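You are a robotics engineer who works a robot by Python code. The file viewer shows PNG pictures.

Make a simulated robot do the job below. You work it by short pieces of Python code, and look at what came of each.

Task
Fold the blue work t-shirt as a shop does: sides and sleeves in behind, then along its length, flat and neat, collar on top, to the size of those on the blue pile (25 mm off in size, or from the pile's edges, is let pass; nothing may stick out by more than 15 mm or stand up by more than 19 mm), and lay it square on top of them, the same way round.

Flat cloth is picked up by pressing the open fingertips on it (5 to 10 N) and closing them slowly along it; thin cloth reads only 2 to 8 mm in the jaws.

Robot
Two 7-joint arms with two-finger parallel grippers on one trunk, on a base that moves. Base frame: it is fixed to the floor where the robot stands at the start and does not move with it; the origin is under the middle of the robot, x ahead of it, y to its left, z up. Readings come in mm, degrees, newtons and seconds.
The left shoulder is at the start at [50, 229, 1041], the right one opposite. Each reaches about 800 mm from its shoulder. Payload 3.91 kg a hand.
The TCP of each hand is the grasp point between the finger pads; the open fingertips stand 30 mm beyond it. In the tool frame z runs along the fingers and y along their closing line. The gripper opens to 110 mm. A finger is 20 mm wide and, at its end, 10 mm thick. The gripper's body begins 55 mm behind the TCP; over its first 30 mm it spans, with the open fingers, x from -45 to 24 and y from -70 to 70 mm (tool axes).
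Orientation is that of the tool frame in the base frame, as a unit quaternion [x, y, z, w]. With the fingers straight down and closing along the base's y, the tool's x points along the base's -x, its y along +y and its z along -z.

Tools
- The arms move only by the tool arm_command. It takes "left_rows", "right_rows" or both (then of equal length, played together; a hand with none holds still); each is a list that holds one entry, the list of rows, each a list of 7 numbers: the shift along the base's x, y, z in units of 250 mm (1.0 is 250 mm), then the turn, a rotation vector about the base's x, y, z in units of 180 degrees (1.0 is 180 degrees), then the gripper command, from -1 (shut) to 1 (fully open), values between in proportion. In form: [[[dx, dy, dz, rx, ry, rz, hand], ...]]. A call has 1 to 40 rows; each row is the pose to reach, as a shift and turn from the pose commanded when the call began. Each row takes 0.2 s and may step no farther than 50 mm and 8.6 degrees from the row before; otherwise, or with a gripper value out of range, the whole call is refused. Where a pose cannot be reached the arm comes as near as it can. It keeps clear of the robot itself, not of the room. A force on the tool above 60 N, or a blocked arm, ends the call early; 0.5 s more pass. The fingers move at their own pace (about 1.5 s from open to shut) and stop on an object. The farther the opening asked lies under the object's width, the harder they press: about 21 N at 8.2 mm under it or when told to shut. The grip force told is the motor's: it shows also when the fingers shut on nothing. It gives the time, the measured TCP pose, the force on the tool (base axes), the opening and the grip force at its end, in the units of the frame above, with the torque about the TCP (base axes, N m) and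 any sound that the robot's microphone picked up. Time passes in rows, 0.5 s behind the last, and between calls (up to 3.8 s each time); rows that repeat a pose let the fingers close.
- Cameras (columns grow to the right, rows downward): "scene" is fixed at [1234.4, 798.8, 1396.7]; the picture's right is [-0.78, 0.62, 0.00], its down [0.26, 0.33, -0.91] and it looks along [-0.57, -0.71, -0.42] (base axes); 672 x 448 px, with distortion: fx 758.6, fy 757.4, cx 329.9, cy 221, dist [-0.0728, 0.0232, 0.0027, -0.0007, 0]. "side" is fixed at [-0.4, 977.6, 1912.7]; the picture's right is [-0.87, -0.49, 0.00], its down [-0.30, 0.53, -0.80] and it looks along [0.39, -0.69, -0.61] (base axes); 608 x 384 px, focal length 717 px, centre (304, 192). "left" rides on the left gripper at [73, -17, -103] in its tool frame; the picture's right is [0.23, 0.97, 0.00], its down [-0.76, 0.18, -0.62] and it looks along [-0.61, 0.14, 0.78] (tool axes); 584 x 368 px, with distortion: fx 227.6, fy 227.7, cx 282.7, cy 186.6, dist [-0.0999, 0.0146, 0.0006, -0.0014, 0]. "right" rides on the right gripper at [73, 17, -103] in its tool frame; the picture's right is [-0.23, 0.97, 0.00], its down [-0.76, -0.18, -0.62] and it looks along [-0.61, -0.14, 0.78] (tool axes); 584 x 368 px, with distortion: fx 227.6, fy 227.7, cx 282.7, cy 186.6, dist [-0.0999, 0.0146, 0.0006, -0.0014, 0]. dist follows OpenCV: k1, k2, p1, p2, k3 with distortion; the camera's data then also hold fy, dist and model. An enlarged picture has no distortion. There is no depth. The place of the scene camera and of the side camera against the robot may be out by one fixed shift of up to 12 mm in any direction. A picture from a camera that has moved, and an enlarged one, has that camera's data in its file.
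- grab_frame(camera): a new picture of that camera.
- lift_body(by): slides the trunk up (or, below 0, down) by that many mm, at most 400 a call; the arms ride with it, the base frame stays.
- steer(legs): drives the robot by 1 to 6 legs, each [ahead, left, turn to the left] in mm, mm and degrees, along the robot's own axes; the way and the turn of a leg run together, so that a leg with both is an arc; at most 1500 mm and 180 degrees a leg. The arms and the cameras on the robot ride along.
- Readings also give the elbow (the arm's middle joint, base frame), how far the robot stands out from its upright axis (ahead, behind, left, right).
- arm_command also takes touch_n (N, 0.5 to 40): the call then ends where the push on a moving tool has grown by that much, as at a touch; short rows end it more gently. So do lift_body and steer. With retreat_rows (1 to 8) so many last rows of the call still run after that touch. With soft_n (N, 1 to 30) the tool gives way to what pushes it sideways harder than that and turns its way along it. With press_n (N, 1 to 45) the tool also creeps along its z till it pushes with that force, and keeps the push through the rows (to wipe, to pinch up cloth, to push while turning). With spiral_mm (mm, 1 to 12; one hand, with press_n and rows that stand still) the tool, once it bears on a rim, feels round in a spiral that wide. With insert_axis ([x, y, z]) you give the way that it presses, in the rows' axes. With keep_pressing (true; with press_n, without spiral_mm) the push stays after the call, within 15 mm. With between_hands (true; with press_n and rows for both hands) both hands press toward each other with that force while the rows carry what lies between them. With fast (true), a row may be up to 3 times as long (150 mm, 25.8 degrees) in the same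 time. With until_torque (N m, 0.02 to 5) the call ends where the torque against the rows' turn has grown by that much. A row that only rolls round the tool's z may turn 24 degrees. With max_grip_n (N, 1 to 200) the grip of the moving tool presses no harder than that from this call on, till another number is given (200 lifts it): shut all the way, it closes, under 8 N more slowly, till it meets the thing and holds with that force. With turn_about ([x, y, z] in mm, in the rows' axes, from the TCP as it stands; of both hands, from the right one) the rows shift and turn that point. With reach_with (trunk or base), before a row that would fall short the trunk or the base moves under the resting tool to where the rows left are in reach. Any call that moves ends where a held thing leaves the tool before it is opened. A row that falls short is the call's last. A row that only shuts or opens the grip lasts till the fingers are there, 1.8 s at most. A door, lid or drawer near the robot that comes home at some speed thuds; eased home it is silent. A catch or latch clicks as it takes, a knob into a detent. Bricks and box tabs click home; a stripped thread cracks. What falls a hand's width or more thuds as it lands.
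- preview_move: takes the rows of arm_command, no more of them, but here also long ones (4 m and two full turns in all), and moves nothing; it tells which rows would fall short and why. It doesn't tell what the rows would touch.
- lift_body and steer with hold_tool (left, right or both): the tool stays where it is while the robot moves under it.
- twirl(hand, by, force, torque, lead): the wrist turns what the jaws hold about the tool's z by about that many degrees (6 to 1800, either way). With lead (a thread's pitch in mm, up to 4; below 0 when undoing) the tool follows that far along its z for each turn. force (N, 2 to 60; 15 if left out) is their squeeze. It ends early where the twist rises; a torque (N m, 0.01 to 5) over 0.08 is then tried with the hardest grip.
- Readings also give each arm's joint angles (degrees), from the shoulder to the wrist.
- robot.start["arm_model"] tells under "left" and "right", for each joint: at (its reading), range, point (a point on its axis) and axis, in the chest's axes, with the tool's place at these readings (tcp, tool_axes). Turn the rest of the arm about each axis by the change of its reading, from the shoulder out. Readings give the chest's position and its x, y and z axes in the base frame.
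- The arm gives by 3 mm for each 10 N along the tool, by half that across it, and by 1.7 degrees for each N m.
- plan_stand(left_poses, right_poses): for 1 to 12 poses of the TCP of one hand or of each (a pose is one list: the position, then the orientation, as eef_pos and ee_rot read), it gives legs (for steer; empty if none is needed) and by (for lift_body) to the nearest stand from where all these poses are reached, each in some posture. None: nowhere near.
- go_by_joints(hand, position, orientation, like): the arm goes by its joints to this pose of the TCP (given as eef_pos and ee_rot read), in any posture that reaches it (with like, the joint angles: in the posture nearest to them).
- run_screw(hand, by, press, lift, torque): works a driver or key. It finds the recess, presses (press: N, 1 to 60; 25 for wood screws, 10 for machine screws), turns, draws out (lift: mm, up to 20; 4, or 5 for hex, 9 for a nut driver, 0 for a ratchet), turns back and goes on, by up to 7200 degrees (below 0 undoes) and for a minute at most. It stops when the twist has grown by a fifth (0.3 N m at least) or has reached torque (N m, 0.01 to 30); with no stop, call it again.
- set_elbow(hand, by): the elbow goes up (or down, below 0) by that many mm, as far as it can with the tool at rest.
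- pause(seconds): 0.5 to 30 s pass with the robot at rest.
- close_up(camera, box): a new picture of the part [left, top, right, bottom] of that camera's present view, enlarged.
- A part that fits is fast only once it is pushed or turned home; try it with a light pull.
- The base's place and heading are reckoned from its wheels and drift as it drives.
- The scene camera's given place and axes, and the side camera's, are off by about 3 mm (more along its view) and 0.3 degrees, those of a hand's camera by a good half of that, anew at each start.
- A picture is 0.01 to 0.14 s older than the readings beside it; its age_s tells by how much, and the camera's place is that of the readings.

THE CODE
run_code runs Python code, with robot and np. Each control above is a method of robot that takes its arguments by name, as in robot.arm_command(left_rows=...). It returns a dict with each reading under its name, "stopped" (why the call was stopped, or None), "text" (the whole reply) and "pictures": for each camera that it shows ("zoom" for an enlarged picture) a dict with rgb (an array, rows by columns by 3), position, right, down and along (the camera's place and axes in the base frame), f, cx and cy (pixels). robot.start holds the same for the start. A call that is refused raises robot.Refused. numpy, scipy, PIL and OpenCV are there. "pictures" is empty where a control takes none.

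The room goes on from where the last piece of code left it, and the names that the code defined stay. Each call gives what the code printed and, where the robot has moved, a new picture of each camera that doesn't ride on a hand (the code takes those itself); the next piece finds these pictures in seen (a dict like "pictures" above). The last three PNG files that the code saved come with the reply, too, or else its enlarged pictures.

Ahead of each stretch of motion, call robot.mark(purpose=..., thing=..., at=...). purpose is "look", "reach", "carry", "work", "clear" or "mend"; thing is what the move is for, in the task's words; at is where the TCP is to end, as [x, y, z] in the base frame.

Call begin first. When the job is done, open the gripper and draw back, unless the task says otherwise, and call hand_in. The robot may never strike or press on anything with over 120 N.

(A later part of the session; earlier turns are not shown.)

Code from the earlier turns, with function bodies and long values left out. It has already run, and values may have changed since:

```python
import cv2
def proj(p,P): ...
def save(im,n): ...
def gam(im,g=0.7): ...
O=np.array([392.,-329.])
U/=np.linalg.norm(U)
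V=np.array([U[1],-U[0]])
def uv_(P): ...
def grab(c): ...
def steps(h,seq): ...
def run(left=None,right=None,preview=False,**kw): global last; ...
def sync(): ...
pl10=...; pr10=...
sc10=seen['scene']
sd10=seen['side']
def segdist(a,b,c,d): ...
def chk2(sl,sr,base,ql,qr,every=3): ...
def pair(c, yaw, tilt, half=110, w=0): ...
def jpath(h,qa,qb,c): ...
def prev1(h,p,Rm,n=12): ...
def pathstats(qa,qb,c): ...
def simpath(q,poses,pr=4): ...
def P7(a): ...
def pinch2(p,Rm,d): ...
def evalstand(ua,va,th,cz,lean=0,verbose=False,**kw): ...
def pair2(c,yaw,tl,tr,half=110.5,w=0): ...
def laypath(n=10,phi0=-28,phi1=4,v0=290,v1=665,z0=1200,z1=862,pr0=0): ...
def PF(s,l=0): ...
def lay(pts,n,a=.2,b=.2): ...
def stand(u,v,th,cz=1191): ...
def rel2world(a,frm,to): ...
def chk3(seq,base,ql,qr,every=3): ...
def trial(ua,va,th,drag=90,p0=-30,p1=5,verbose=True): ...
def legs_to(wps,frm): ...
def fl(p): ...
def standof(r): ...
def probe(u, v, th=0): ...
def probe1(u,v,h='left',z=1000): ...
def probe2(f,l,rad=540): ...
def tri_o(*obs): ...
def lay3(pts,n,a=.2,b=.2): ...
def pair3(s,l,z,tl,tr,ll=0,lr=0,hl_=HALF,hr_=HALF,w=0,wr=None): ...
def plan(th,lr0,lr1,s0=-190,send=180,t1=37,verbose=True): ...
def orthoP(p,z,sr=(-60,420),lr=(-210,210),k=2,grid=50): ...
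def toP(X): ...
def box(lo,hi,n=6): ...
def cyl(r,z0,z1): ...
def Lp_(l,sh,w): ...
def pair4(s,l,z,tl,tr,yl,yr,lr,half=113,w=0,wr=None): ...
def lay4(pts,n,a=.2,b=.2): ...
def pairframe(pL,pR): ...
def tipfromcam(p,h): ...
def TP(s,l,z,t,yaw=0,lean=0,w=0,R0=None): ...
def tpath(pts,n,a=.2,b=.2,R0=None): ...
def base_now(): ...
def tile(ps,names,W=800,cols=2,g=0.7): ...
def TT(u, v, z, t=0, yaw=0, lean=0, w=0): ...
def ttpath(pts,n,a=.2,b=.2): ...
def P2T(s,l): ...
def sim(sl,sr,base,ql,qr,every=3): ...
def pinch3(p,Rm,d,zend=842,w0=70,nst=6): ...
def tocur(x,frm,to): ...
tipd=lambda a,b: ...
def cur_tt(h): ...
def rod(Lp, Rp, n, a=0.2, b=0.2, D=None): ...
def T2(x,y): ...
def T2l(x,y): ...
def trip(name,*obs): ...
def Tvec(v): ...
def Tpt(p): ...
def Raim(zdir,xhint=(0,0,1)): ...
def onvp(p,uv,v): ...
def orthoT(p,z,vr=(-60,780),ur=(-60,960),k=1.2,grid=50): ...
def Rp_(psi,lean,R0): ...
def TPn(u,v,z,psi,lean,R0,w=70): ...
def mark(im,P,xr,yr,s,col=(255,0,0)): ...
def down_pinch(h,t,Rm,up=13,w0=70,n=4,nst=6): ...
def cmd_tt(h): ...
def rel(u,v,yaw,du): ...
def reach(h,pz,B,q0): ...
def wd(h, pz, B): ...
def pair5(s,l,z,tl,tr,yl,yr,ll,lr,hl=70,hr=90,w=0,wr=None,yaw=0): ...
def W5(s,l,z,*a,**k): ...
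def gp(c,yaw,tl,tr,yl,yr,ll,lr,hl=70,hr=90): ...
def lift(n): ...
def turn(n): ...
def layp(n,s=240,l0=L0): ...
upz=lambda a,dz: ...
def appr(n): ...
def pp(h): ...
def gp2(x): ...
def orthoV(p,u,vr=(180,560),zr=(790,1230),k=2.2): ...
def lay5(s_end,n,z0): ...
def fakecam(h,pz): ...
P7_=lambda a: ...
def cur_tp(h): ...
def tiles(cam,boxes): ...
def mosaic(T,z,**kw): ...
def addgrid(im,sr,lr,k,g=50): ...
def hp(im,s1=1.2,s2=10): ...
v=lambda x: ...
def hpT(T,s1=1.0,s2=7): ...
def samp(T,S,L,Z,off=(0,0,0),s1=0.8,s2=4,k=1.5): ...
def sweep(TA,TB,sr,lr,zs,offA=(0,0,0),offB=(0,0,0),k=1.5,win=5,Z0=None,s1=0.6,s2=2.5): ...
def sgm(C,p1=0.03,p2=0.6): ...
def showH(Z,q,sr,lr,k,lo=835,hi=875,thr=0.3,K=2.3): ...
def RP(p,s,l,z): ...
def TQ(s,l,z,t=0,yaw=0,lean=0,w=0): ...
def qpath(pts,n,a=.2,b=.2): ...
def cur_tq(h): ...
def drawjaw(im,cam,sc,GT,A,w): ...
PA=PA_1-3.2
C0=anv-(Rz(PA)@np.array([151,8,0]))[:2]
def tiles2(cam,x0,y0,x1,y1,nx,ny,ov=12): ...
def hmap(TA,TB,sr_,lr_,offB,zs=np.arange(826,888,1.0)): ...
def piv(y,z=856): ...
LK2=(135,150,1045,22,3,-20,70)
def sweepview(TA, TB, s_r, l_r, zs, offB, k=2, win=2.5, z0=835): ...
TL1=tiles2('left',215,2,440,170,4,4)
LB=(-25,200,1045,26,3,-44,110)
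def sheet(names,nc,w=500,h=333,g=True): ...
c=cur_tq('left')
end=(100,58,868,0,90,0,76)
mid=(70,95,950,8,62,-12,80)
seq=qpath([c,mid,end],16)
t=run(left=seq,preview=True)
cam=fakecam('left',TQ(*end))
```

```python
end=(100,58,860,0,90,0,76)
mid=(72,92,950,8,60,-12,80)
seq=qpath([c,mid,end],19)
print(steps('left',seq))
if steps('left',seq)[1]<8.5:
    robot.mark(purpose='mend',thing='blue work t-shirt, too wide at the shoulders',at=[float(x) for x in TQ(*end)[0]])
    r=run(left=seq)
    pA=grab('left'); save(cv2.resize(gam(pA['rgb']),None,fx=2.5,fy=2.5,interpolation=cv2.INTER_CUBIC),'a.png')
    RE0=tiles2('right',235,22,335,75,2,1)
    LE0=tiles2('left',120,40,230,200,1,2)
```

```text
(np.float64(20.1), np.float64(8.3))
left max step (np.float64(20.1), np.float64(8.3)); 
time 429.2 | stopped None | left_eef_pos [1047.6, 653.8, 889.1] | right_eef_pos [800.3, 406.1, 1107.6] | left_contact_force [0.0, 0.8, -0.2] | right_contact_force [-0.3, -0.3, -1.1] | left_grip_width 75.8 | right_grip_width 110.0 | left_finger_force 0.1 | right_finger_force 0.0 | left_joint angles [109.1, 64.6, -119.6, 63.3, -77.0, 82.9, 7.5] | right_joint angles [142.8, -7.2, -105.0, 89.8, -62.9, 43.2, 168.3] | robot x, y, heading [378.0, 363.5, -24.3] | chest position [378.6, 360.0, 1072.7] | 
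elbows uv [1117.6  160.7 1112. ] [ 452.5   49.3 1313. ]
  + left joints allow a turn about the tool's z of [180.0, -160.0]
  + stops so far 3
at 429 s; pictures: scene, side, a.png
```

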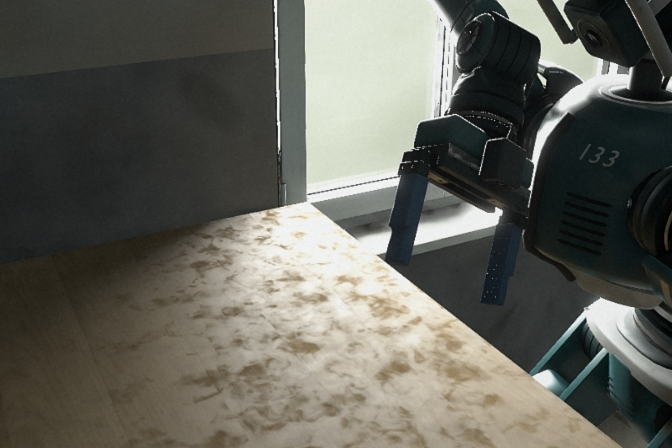

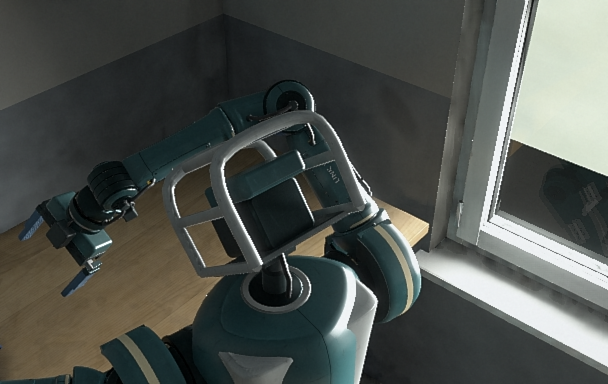

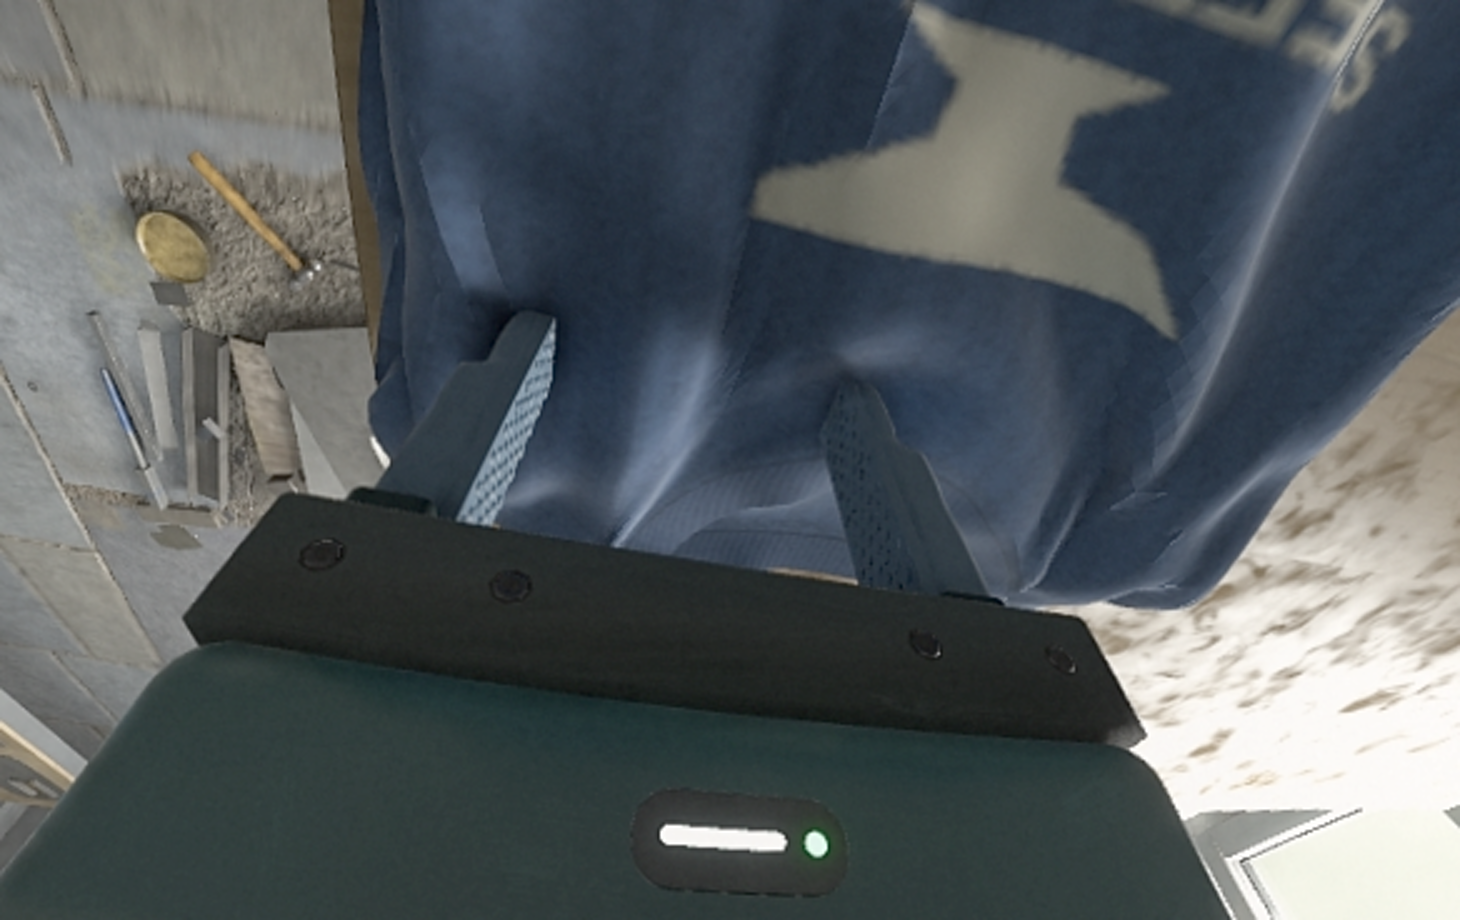

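```python
P0=TQ(100,58,858,0,90,0,76)
seq=[(P0[0],P0[1],76)]*8+[(P0[0],P0[1],w) for w in (71,66,62,62)]
robot.mark(purpose='mend',thing='blue work t-shirt, draw its sides in at the shoulders',at=[float(x) for x in TQ(100,58,846,0,90,0,62)[0]])
r=run(left=seq,press_n=9,keep_pressing=True)
print(np.round(cur_tq('left'),1))
pB=grab('left'); save(cv2.resize(gam(pB['rgb']),None,fx=2.5,fy=2.5,interpolation=cv2.INTER_CUBIC),'a.png')
RE1=tiles2('right',235,22,335,75,2,1)
LE1=tiles2('left',120,40,230,200,1,2)
def strip(Ts,z,sr,lr,k=5):
    return np.vstack([np.rot90(addgrid(gam(mosaic(T,z,sr=sr,lr=lr,k=k)),sr,lr,k,g=20),-1) for T in Ts])
save(np.hstack([strip([RE0,RE1],835,(10,190),(-175,-85),4.4),strip([LE0,LE1],840,(20,200),(90,180),4.4)]),'b.png')
```

```text
left max step (np.float64(2.0), np.float64(0.0)); 
time 432.4 | stopped None | left_eef_pos [1047.7, 653.7, 876.0] | right_eef_pos [800.1, 405.8, 1108.3] | left_contact_force [0.1, 3.5, 9.5] | right_contact_force [-0.5, -0.4, -1.1] | left_grip_width 62.9 | right_grip_width 110.0 | left_finger_force 2.4 | right_finger_force 0.1 | left_joint angles [107.3, 64.5, -119.5, 63.3, -77.4, 81.1, 7.6] | right_joint angles [142.7, -7.2, -105.0, 89.6, -62.9, 43.2, 168.2] | robot x, y, heading [378.0, 363.5, -24.3] | chest position [377.7, 359.8, 1072.8] | 
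elbows uv [1116.9  162.6 1108.1] [ 452.6   49.5 1312.1]
  + left_mean force [-0.31, 1.61, 6.91]
  + left_still pressing with 9
  + right_mean force [-0.42, -0.34, -1.04]
  + left joints allow a turn about the tool's z of [180.0, -160.0]
  + stops so far 3
[100.6  59.  846.   -0.   90.4   0.3  62. ]
at 432 s; pictures: scene, side, a.png, b.png
```

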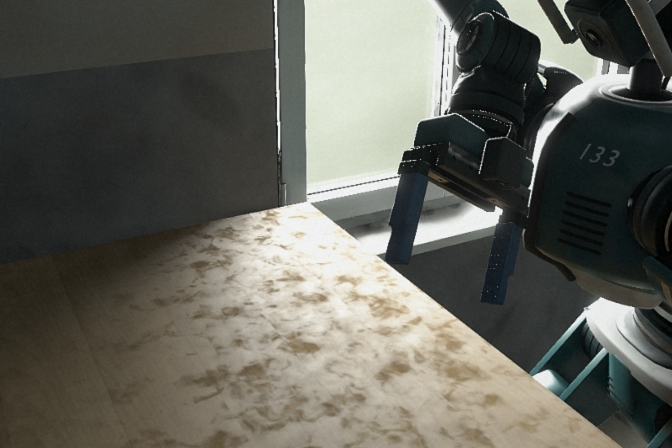

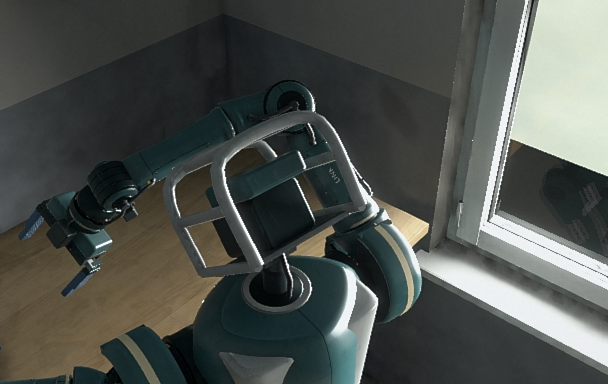

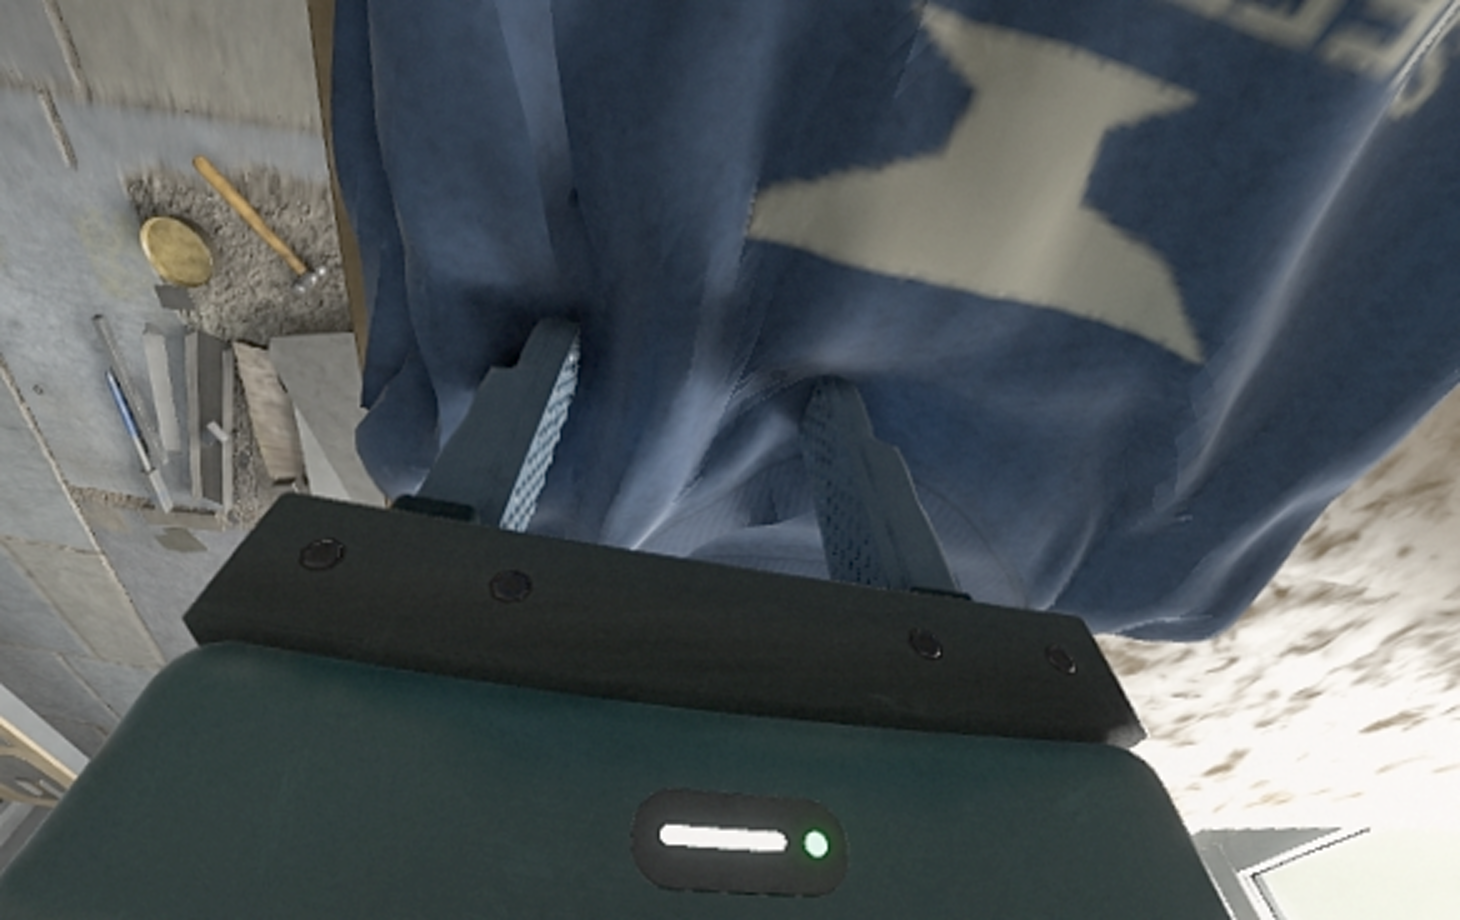

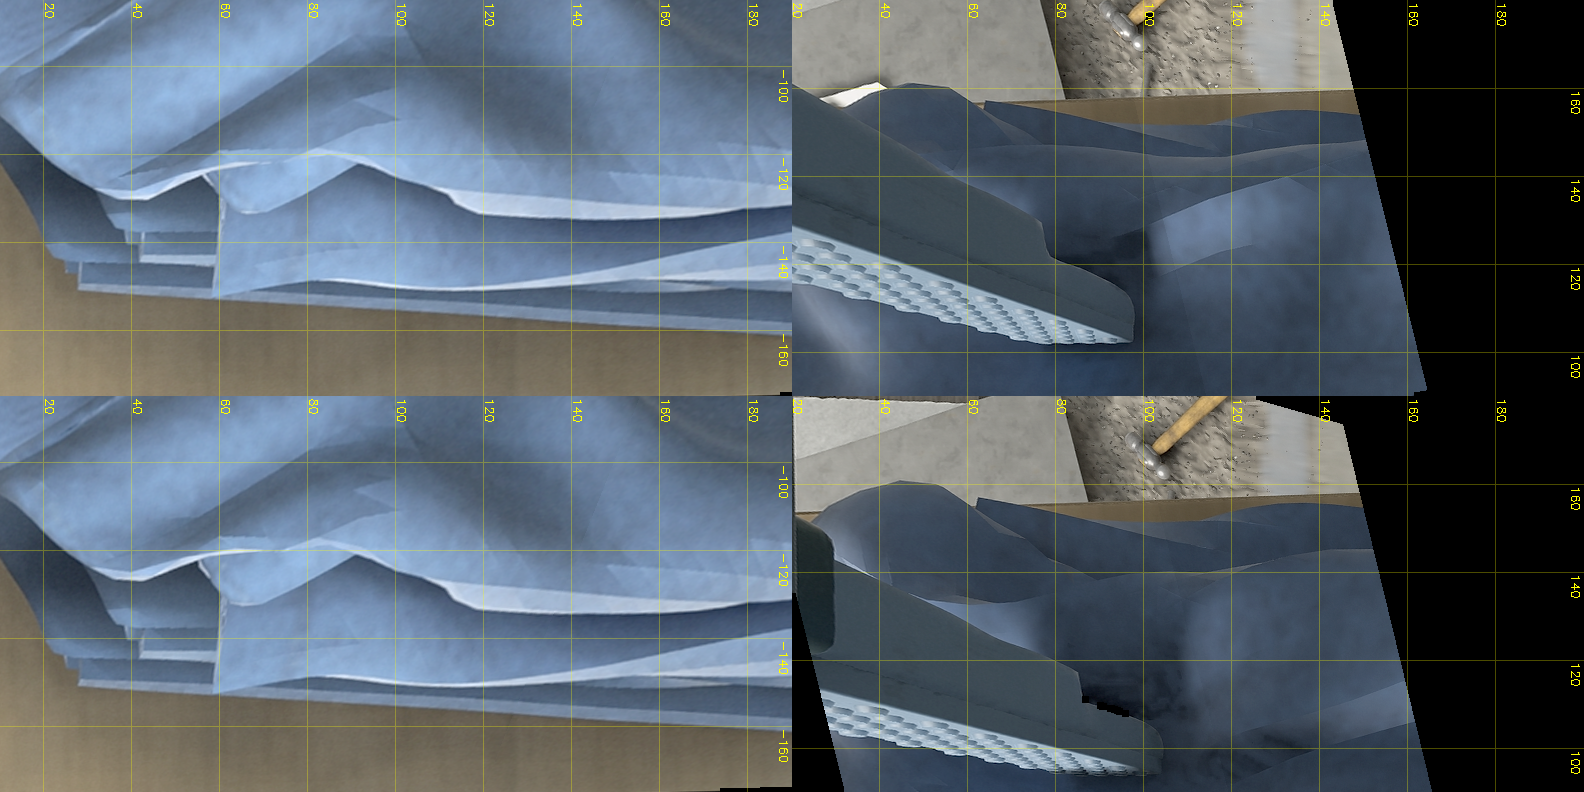

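```python
save(sheet(['pl10','pr10','sd10','za','zb','zc','pl11','pr11','pl12','pr12','pl13','pr13'],3),'a.png')
save(sheet(['zr','prA','zrA','sdA','zrB','zrC','zrD','zrE','plE','prE','zq','prF'],3),'b.png')
print(O,U,V,C0,PA, uv_(np.r_[C0,800]))
```

```text
[ 392. -329.] [0.2 1. ] [ 1.  -0.2] [936.4 619. ] -13.0 [1033.8  355.3  800. ]
at 432 s; pictures: a.png, b.png
```

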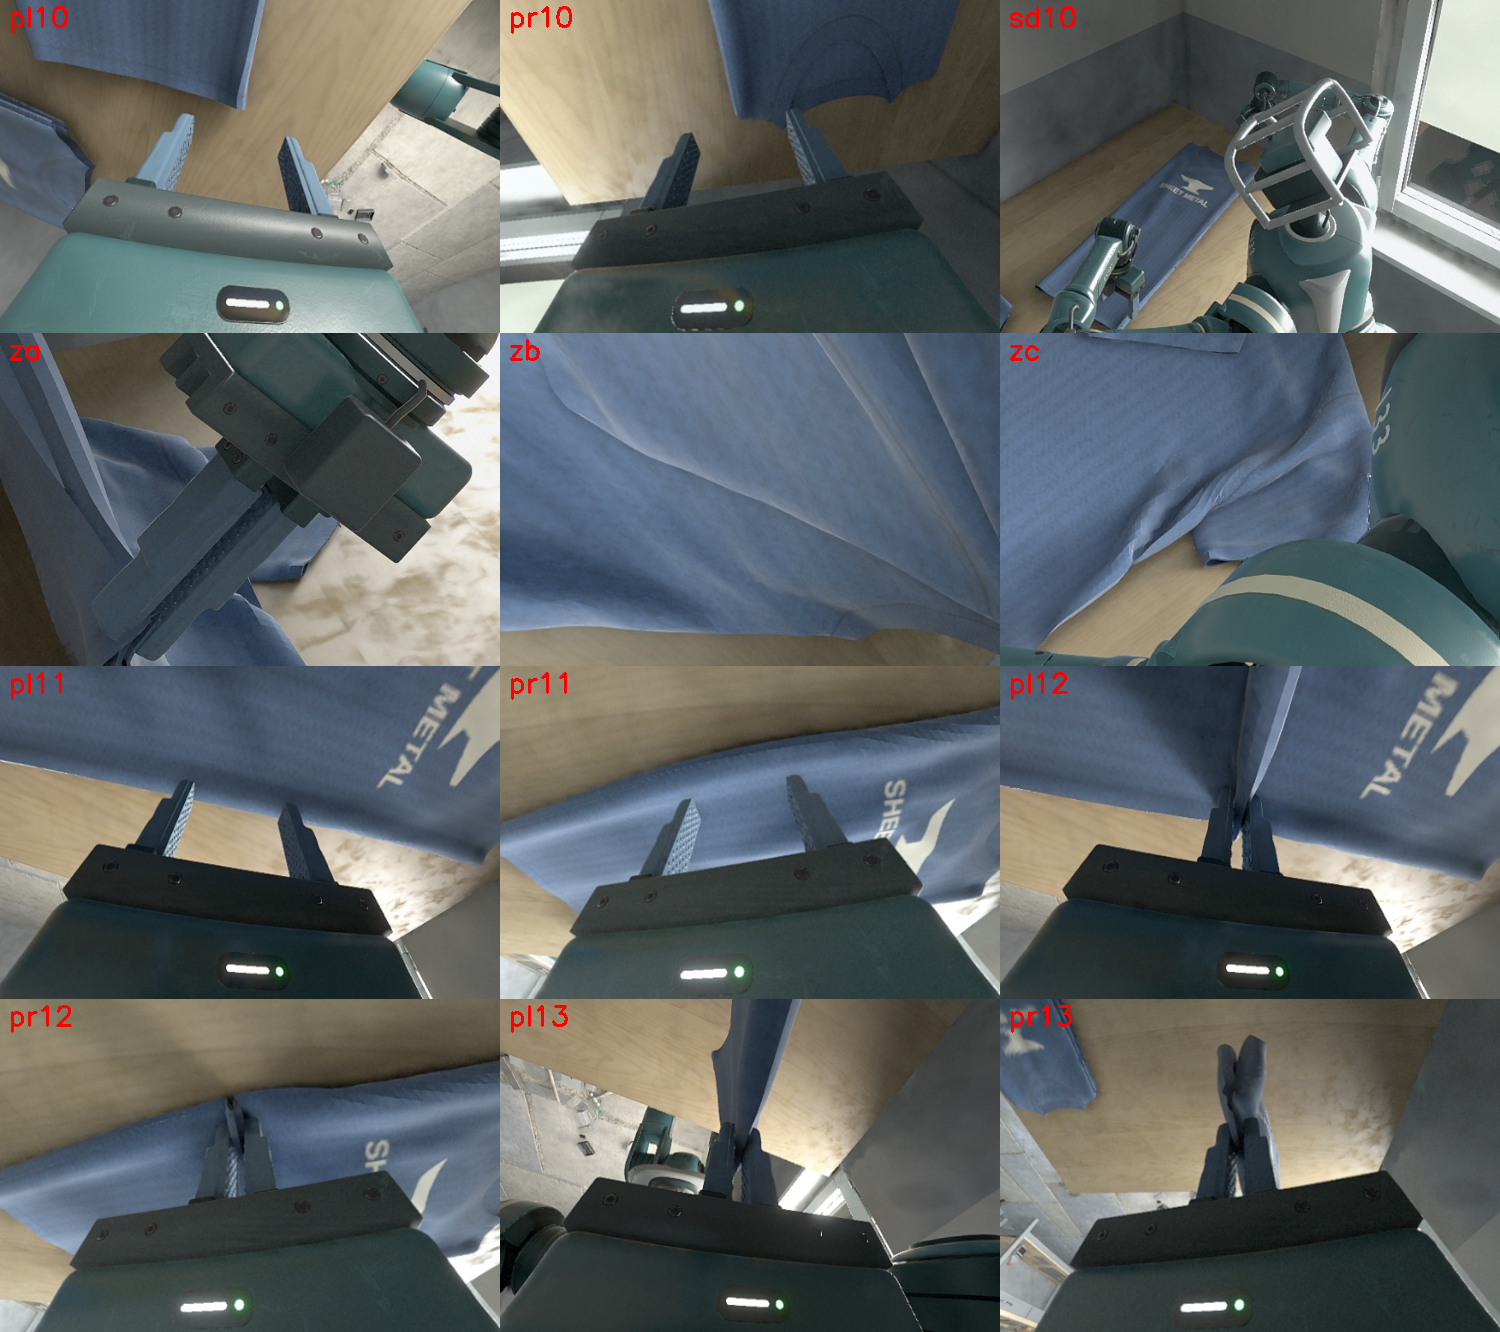

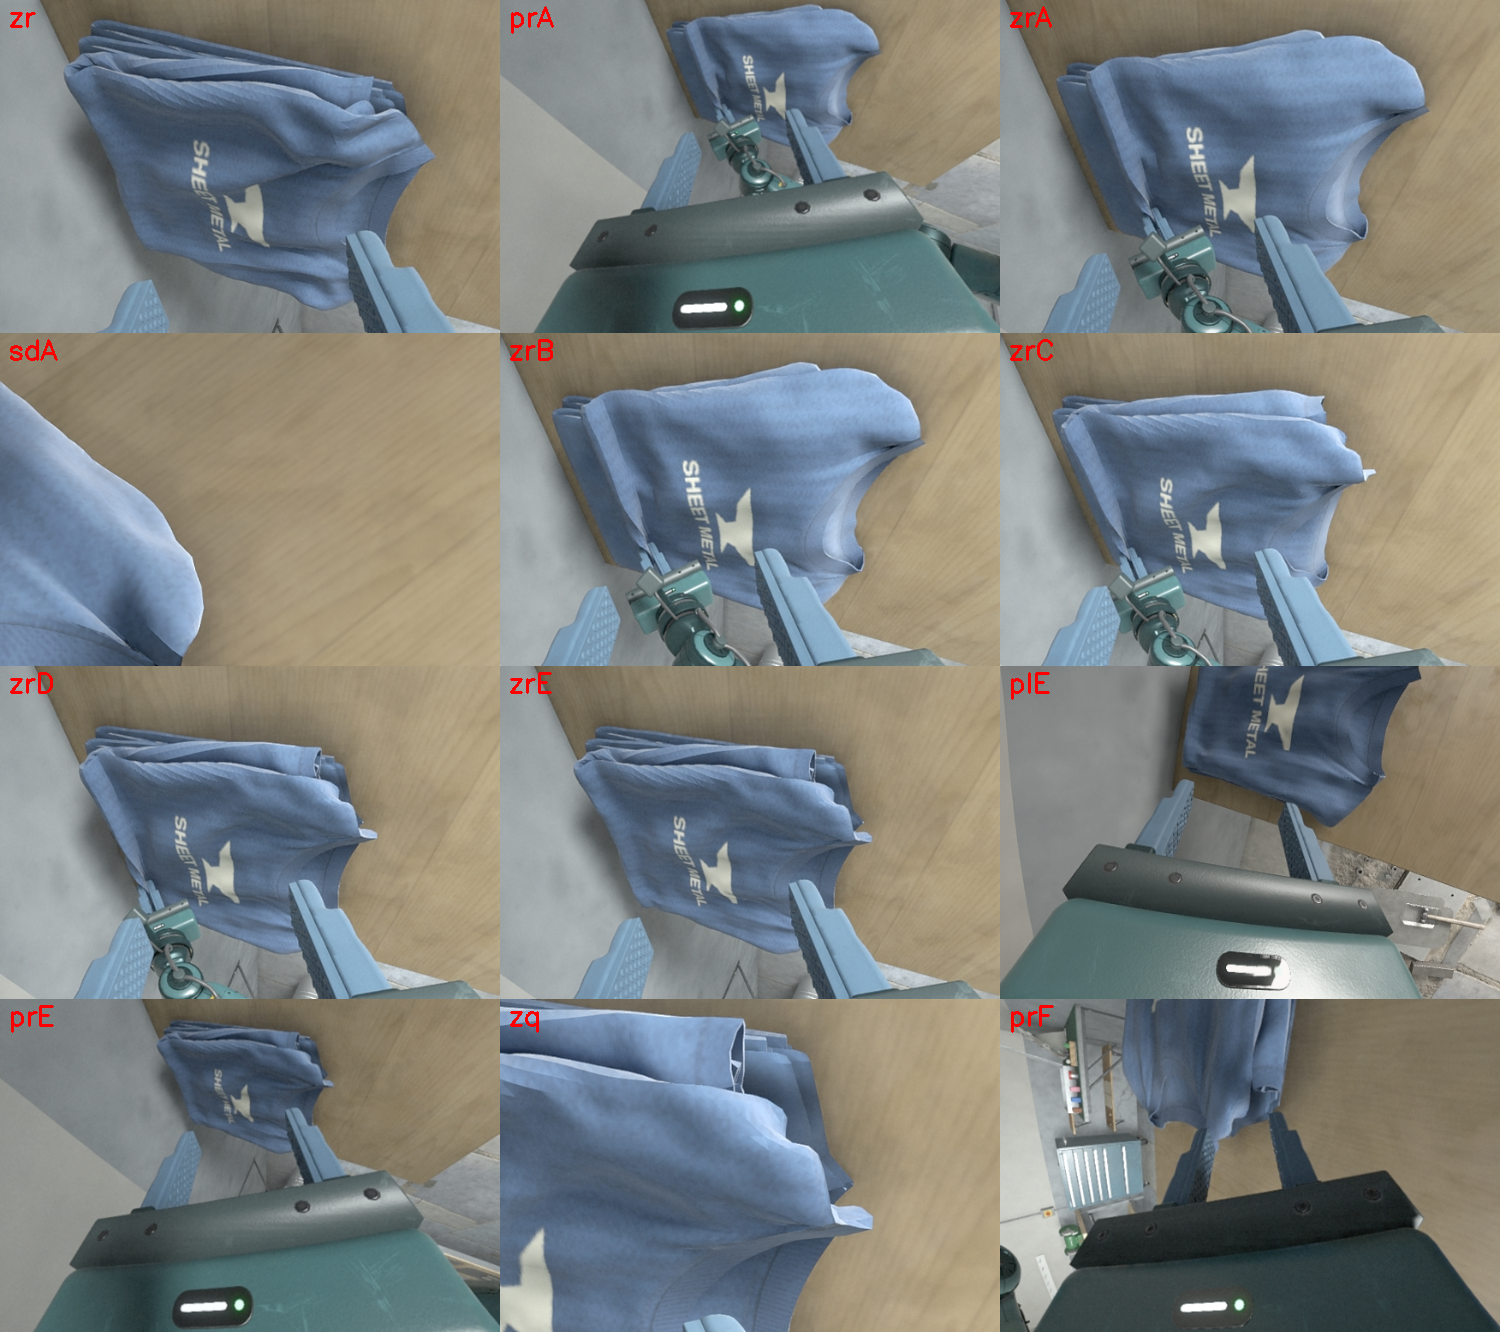

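```python
ims=[gam(orthoT(p,812,k=0.8)) for p in (sc10,sd10,pl10,pr10)]
save(np.vstack([np.hstack(ims[:2]),np.hstack(ims[2:])]),'a.png')
save(sheet(['pl14','pr14','zp14','pl15','pr15','zp15','pl16','pr16','pl17','pr17','pl18','pr18'],3),'b.png')
save(sheet(['pl19','pl20','pr20','pl21','pr21','z21','pr22','z22','sd22','pr23','pr24','pl25'],3),'c.png')
```

```text
at 432 s; pictures: a.png, b.png, c.png
```

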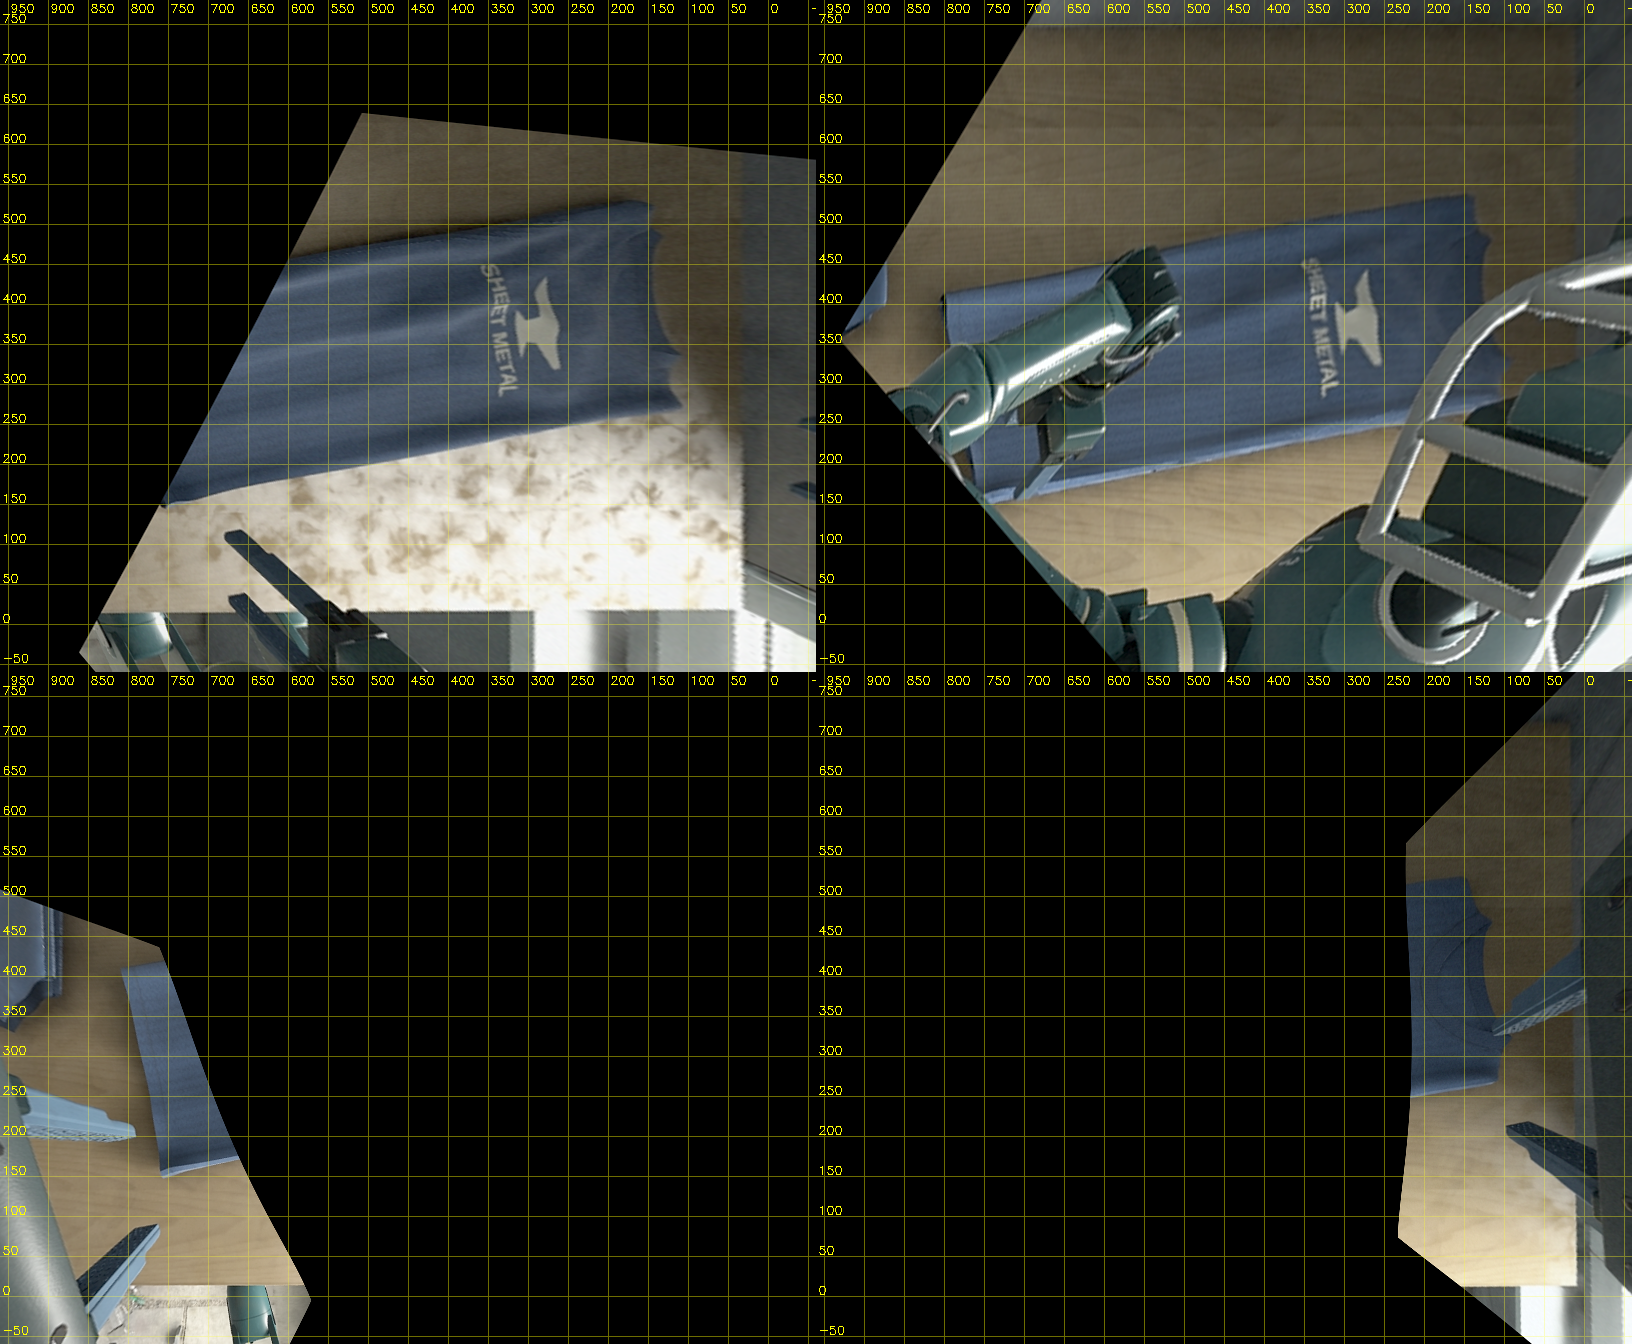

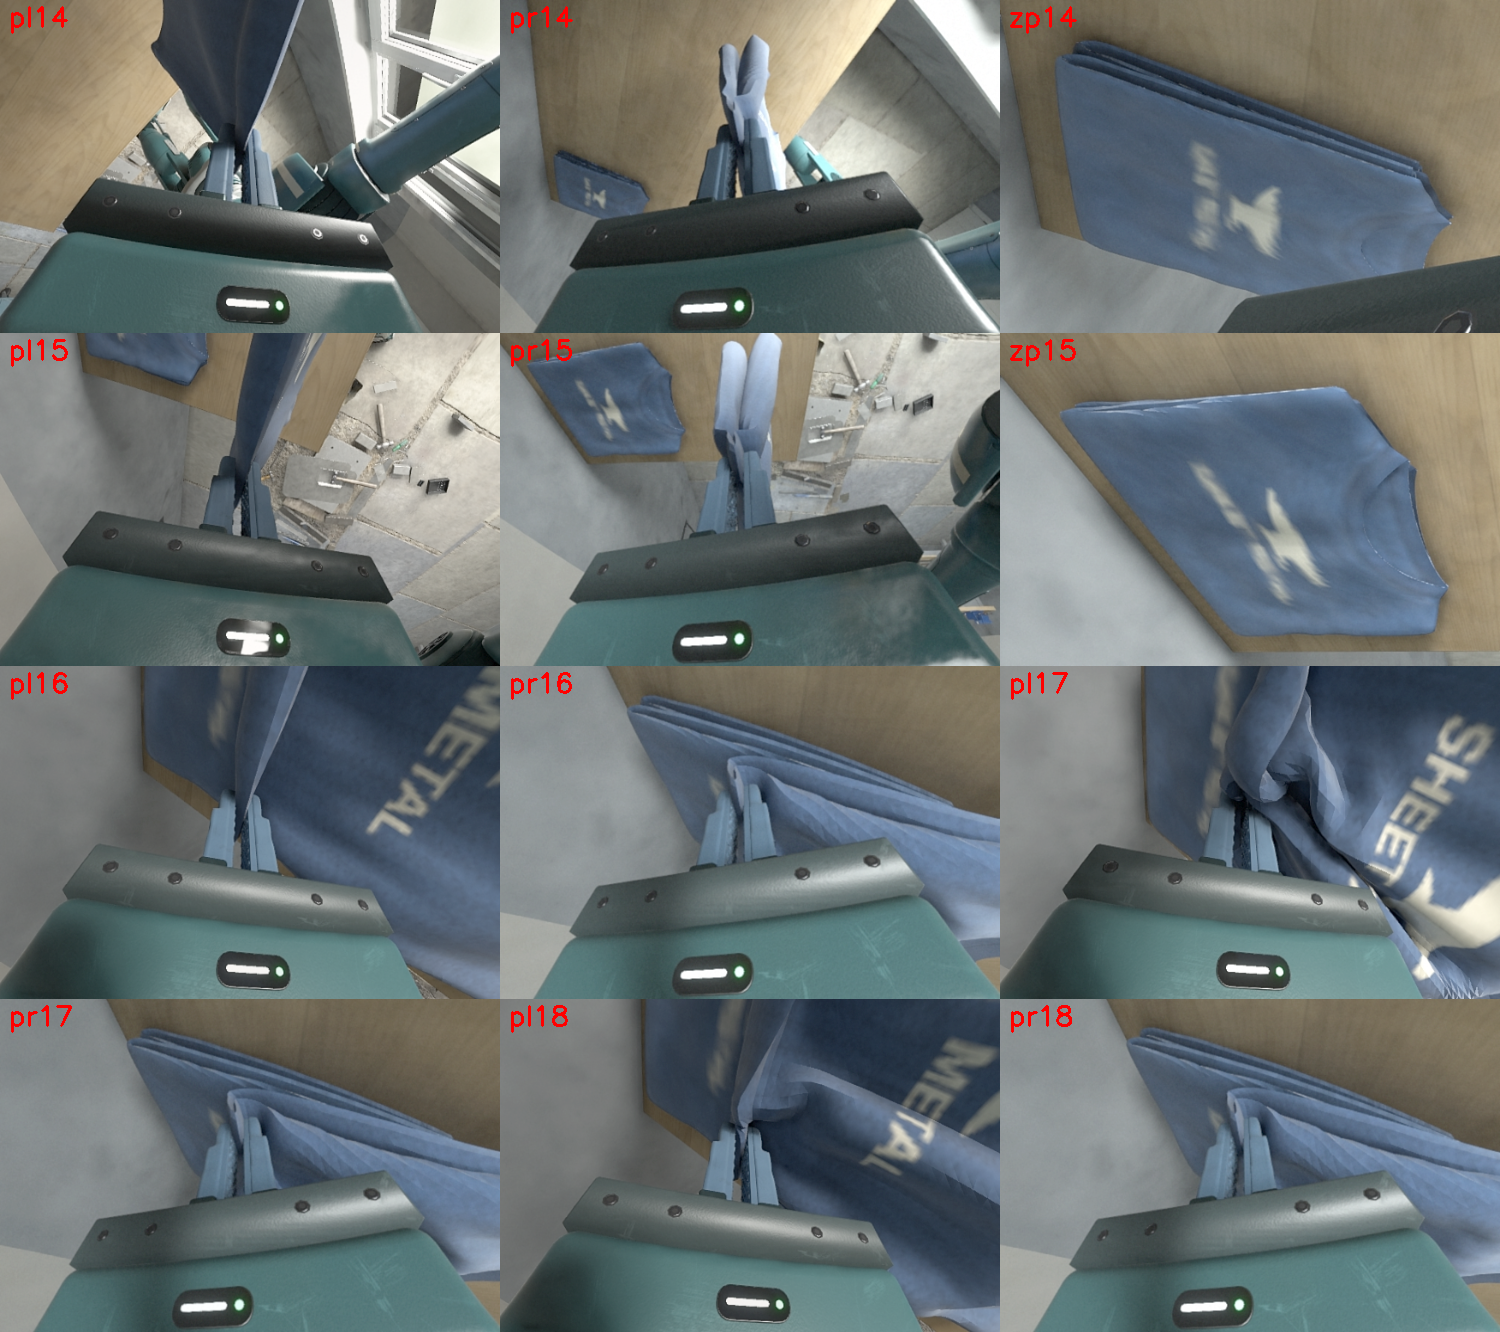

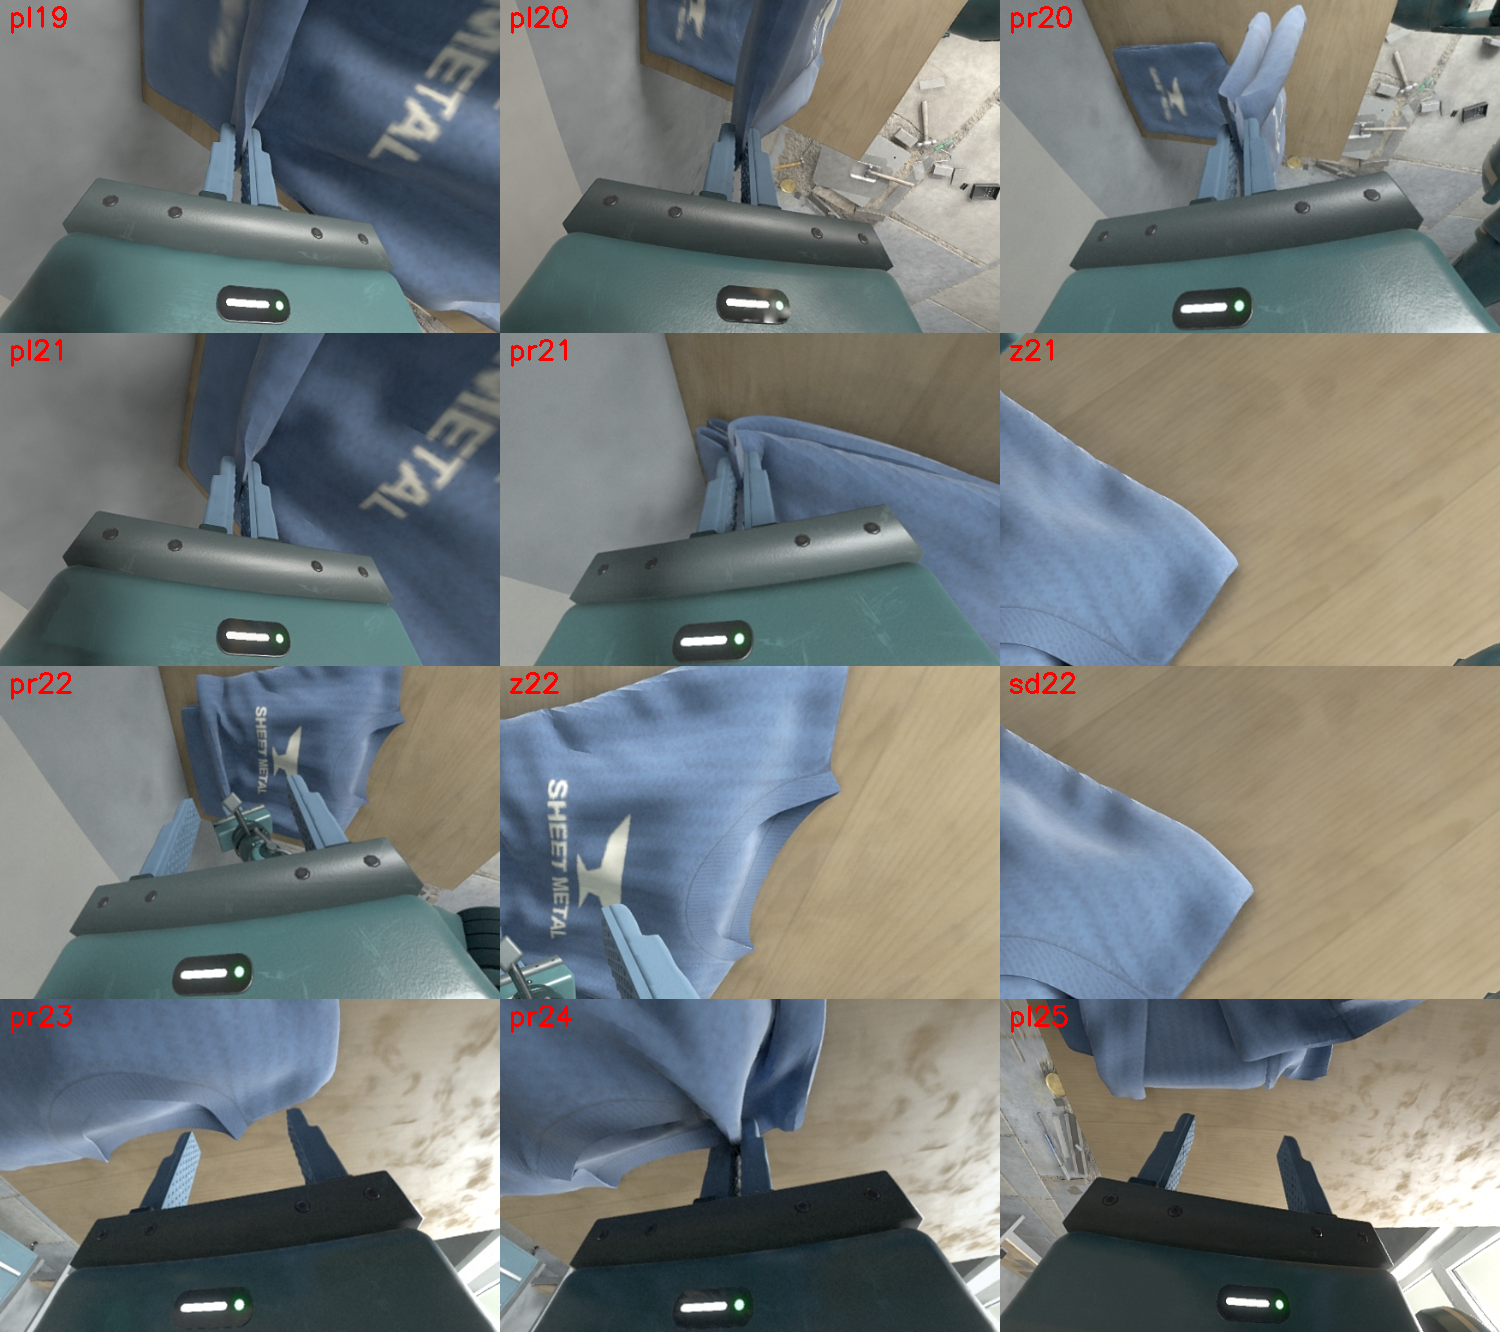

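```python
cl=cur_tq('left'); cr=cur_tq('right'); print(np.round(cl,1),np.round(cr,1))
n=20
rel_=[TQ(cl[0],cl[1]+d,cl[2]+dz,0,90,0,w) for d,dz,w in((1.5,0.5,66),(4,1,70),(4,2,70))]
for yawE in (180,0):
    LA=(101,-131,902,0,yawE,0,32)
    lp=qpath([(cl[0],cl[1]+4,cl[2]+2,0,90,0,70),(100,58,895,0,90+(yawE-90)*.12,0,70),(101,-40,915,0,90+(yawE-90)*.6,0,48),LA],n-3)
    print(yawE); run(left=rel_+lp,preview=True)
RA=(101,-180,846,0,0,72,62)
rp=qpath([cr,(50,-225,940,10,0,55,75),RA],n)
run(right=rp,preview=True)
```

```text
[100.6  59.  846.   -0.   90.4   0.3  62. ] [ -70. -225. 1085.   32.   -0.   25.  110.]
180
left max step (np.float64(21.8), np.float64(8.4)); every row is in reach
0
left max step (np.float64(21.8), np.float64(8.4)); every row is in reach
right max step (np.float64(20.8), np.float64(3.9)); right hand would fall short: row 17, 18, 19, 20 (row 17: joint 2 at its end (1 is at the shoulder); short by 17.0 mm and 2.0 degrees; no clear posture reaches the last pose from here; it does with the base 100.0 mm ahead and 0.0 to the left; with reach_with the robot looks for a place from which the rows are in reach)
at 432 s; pictures: scene, side
```

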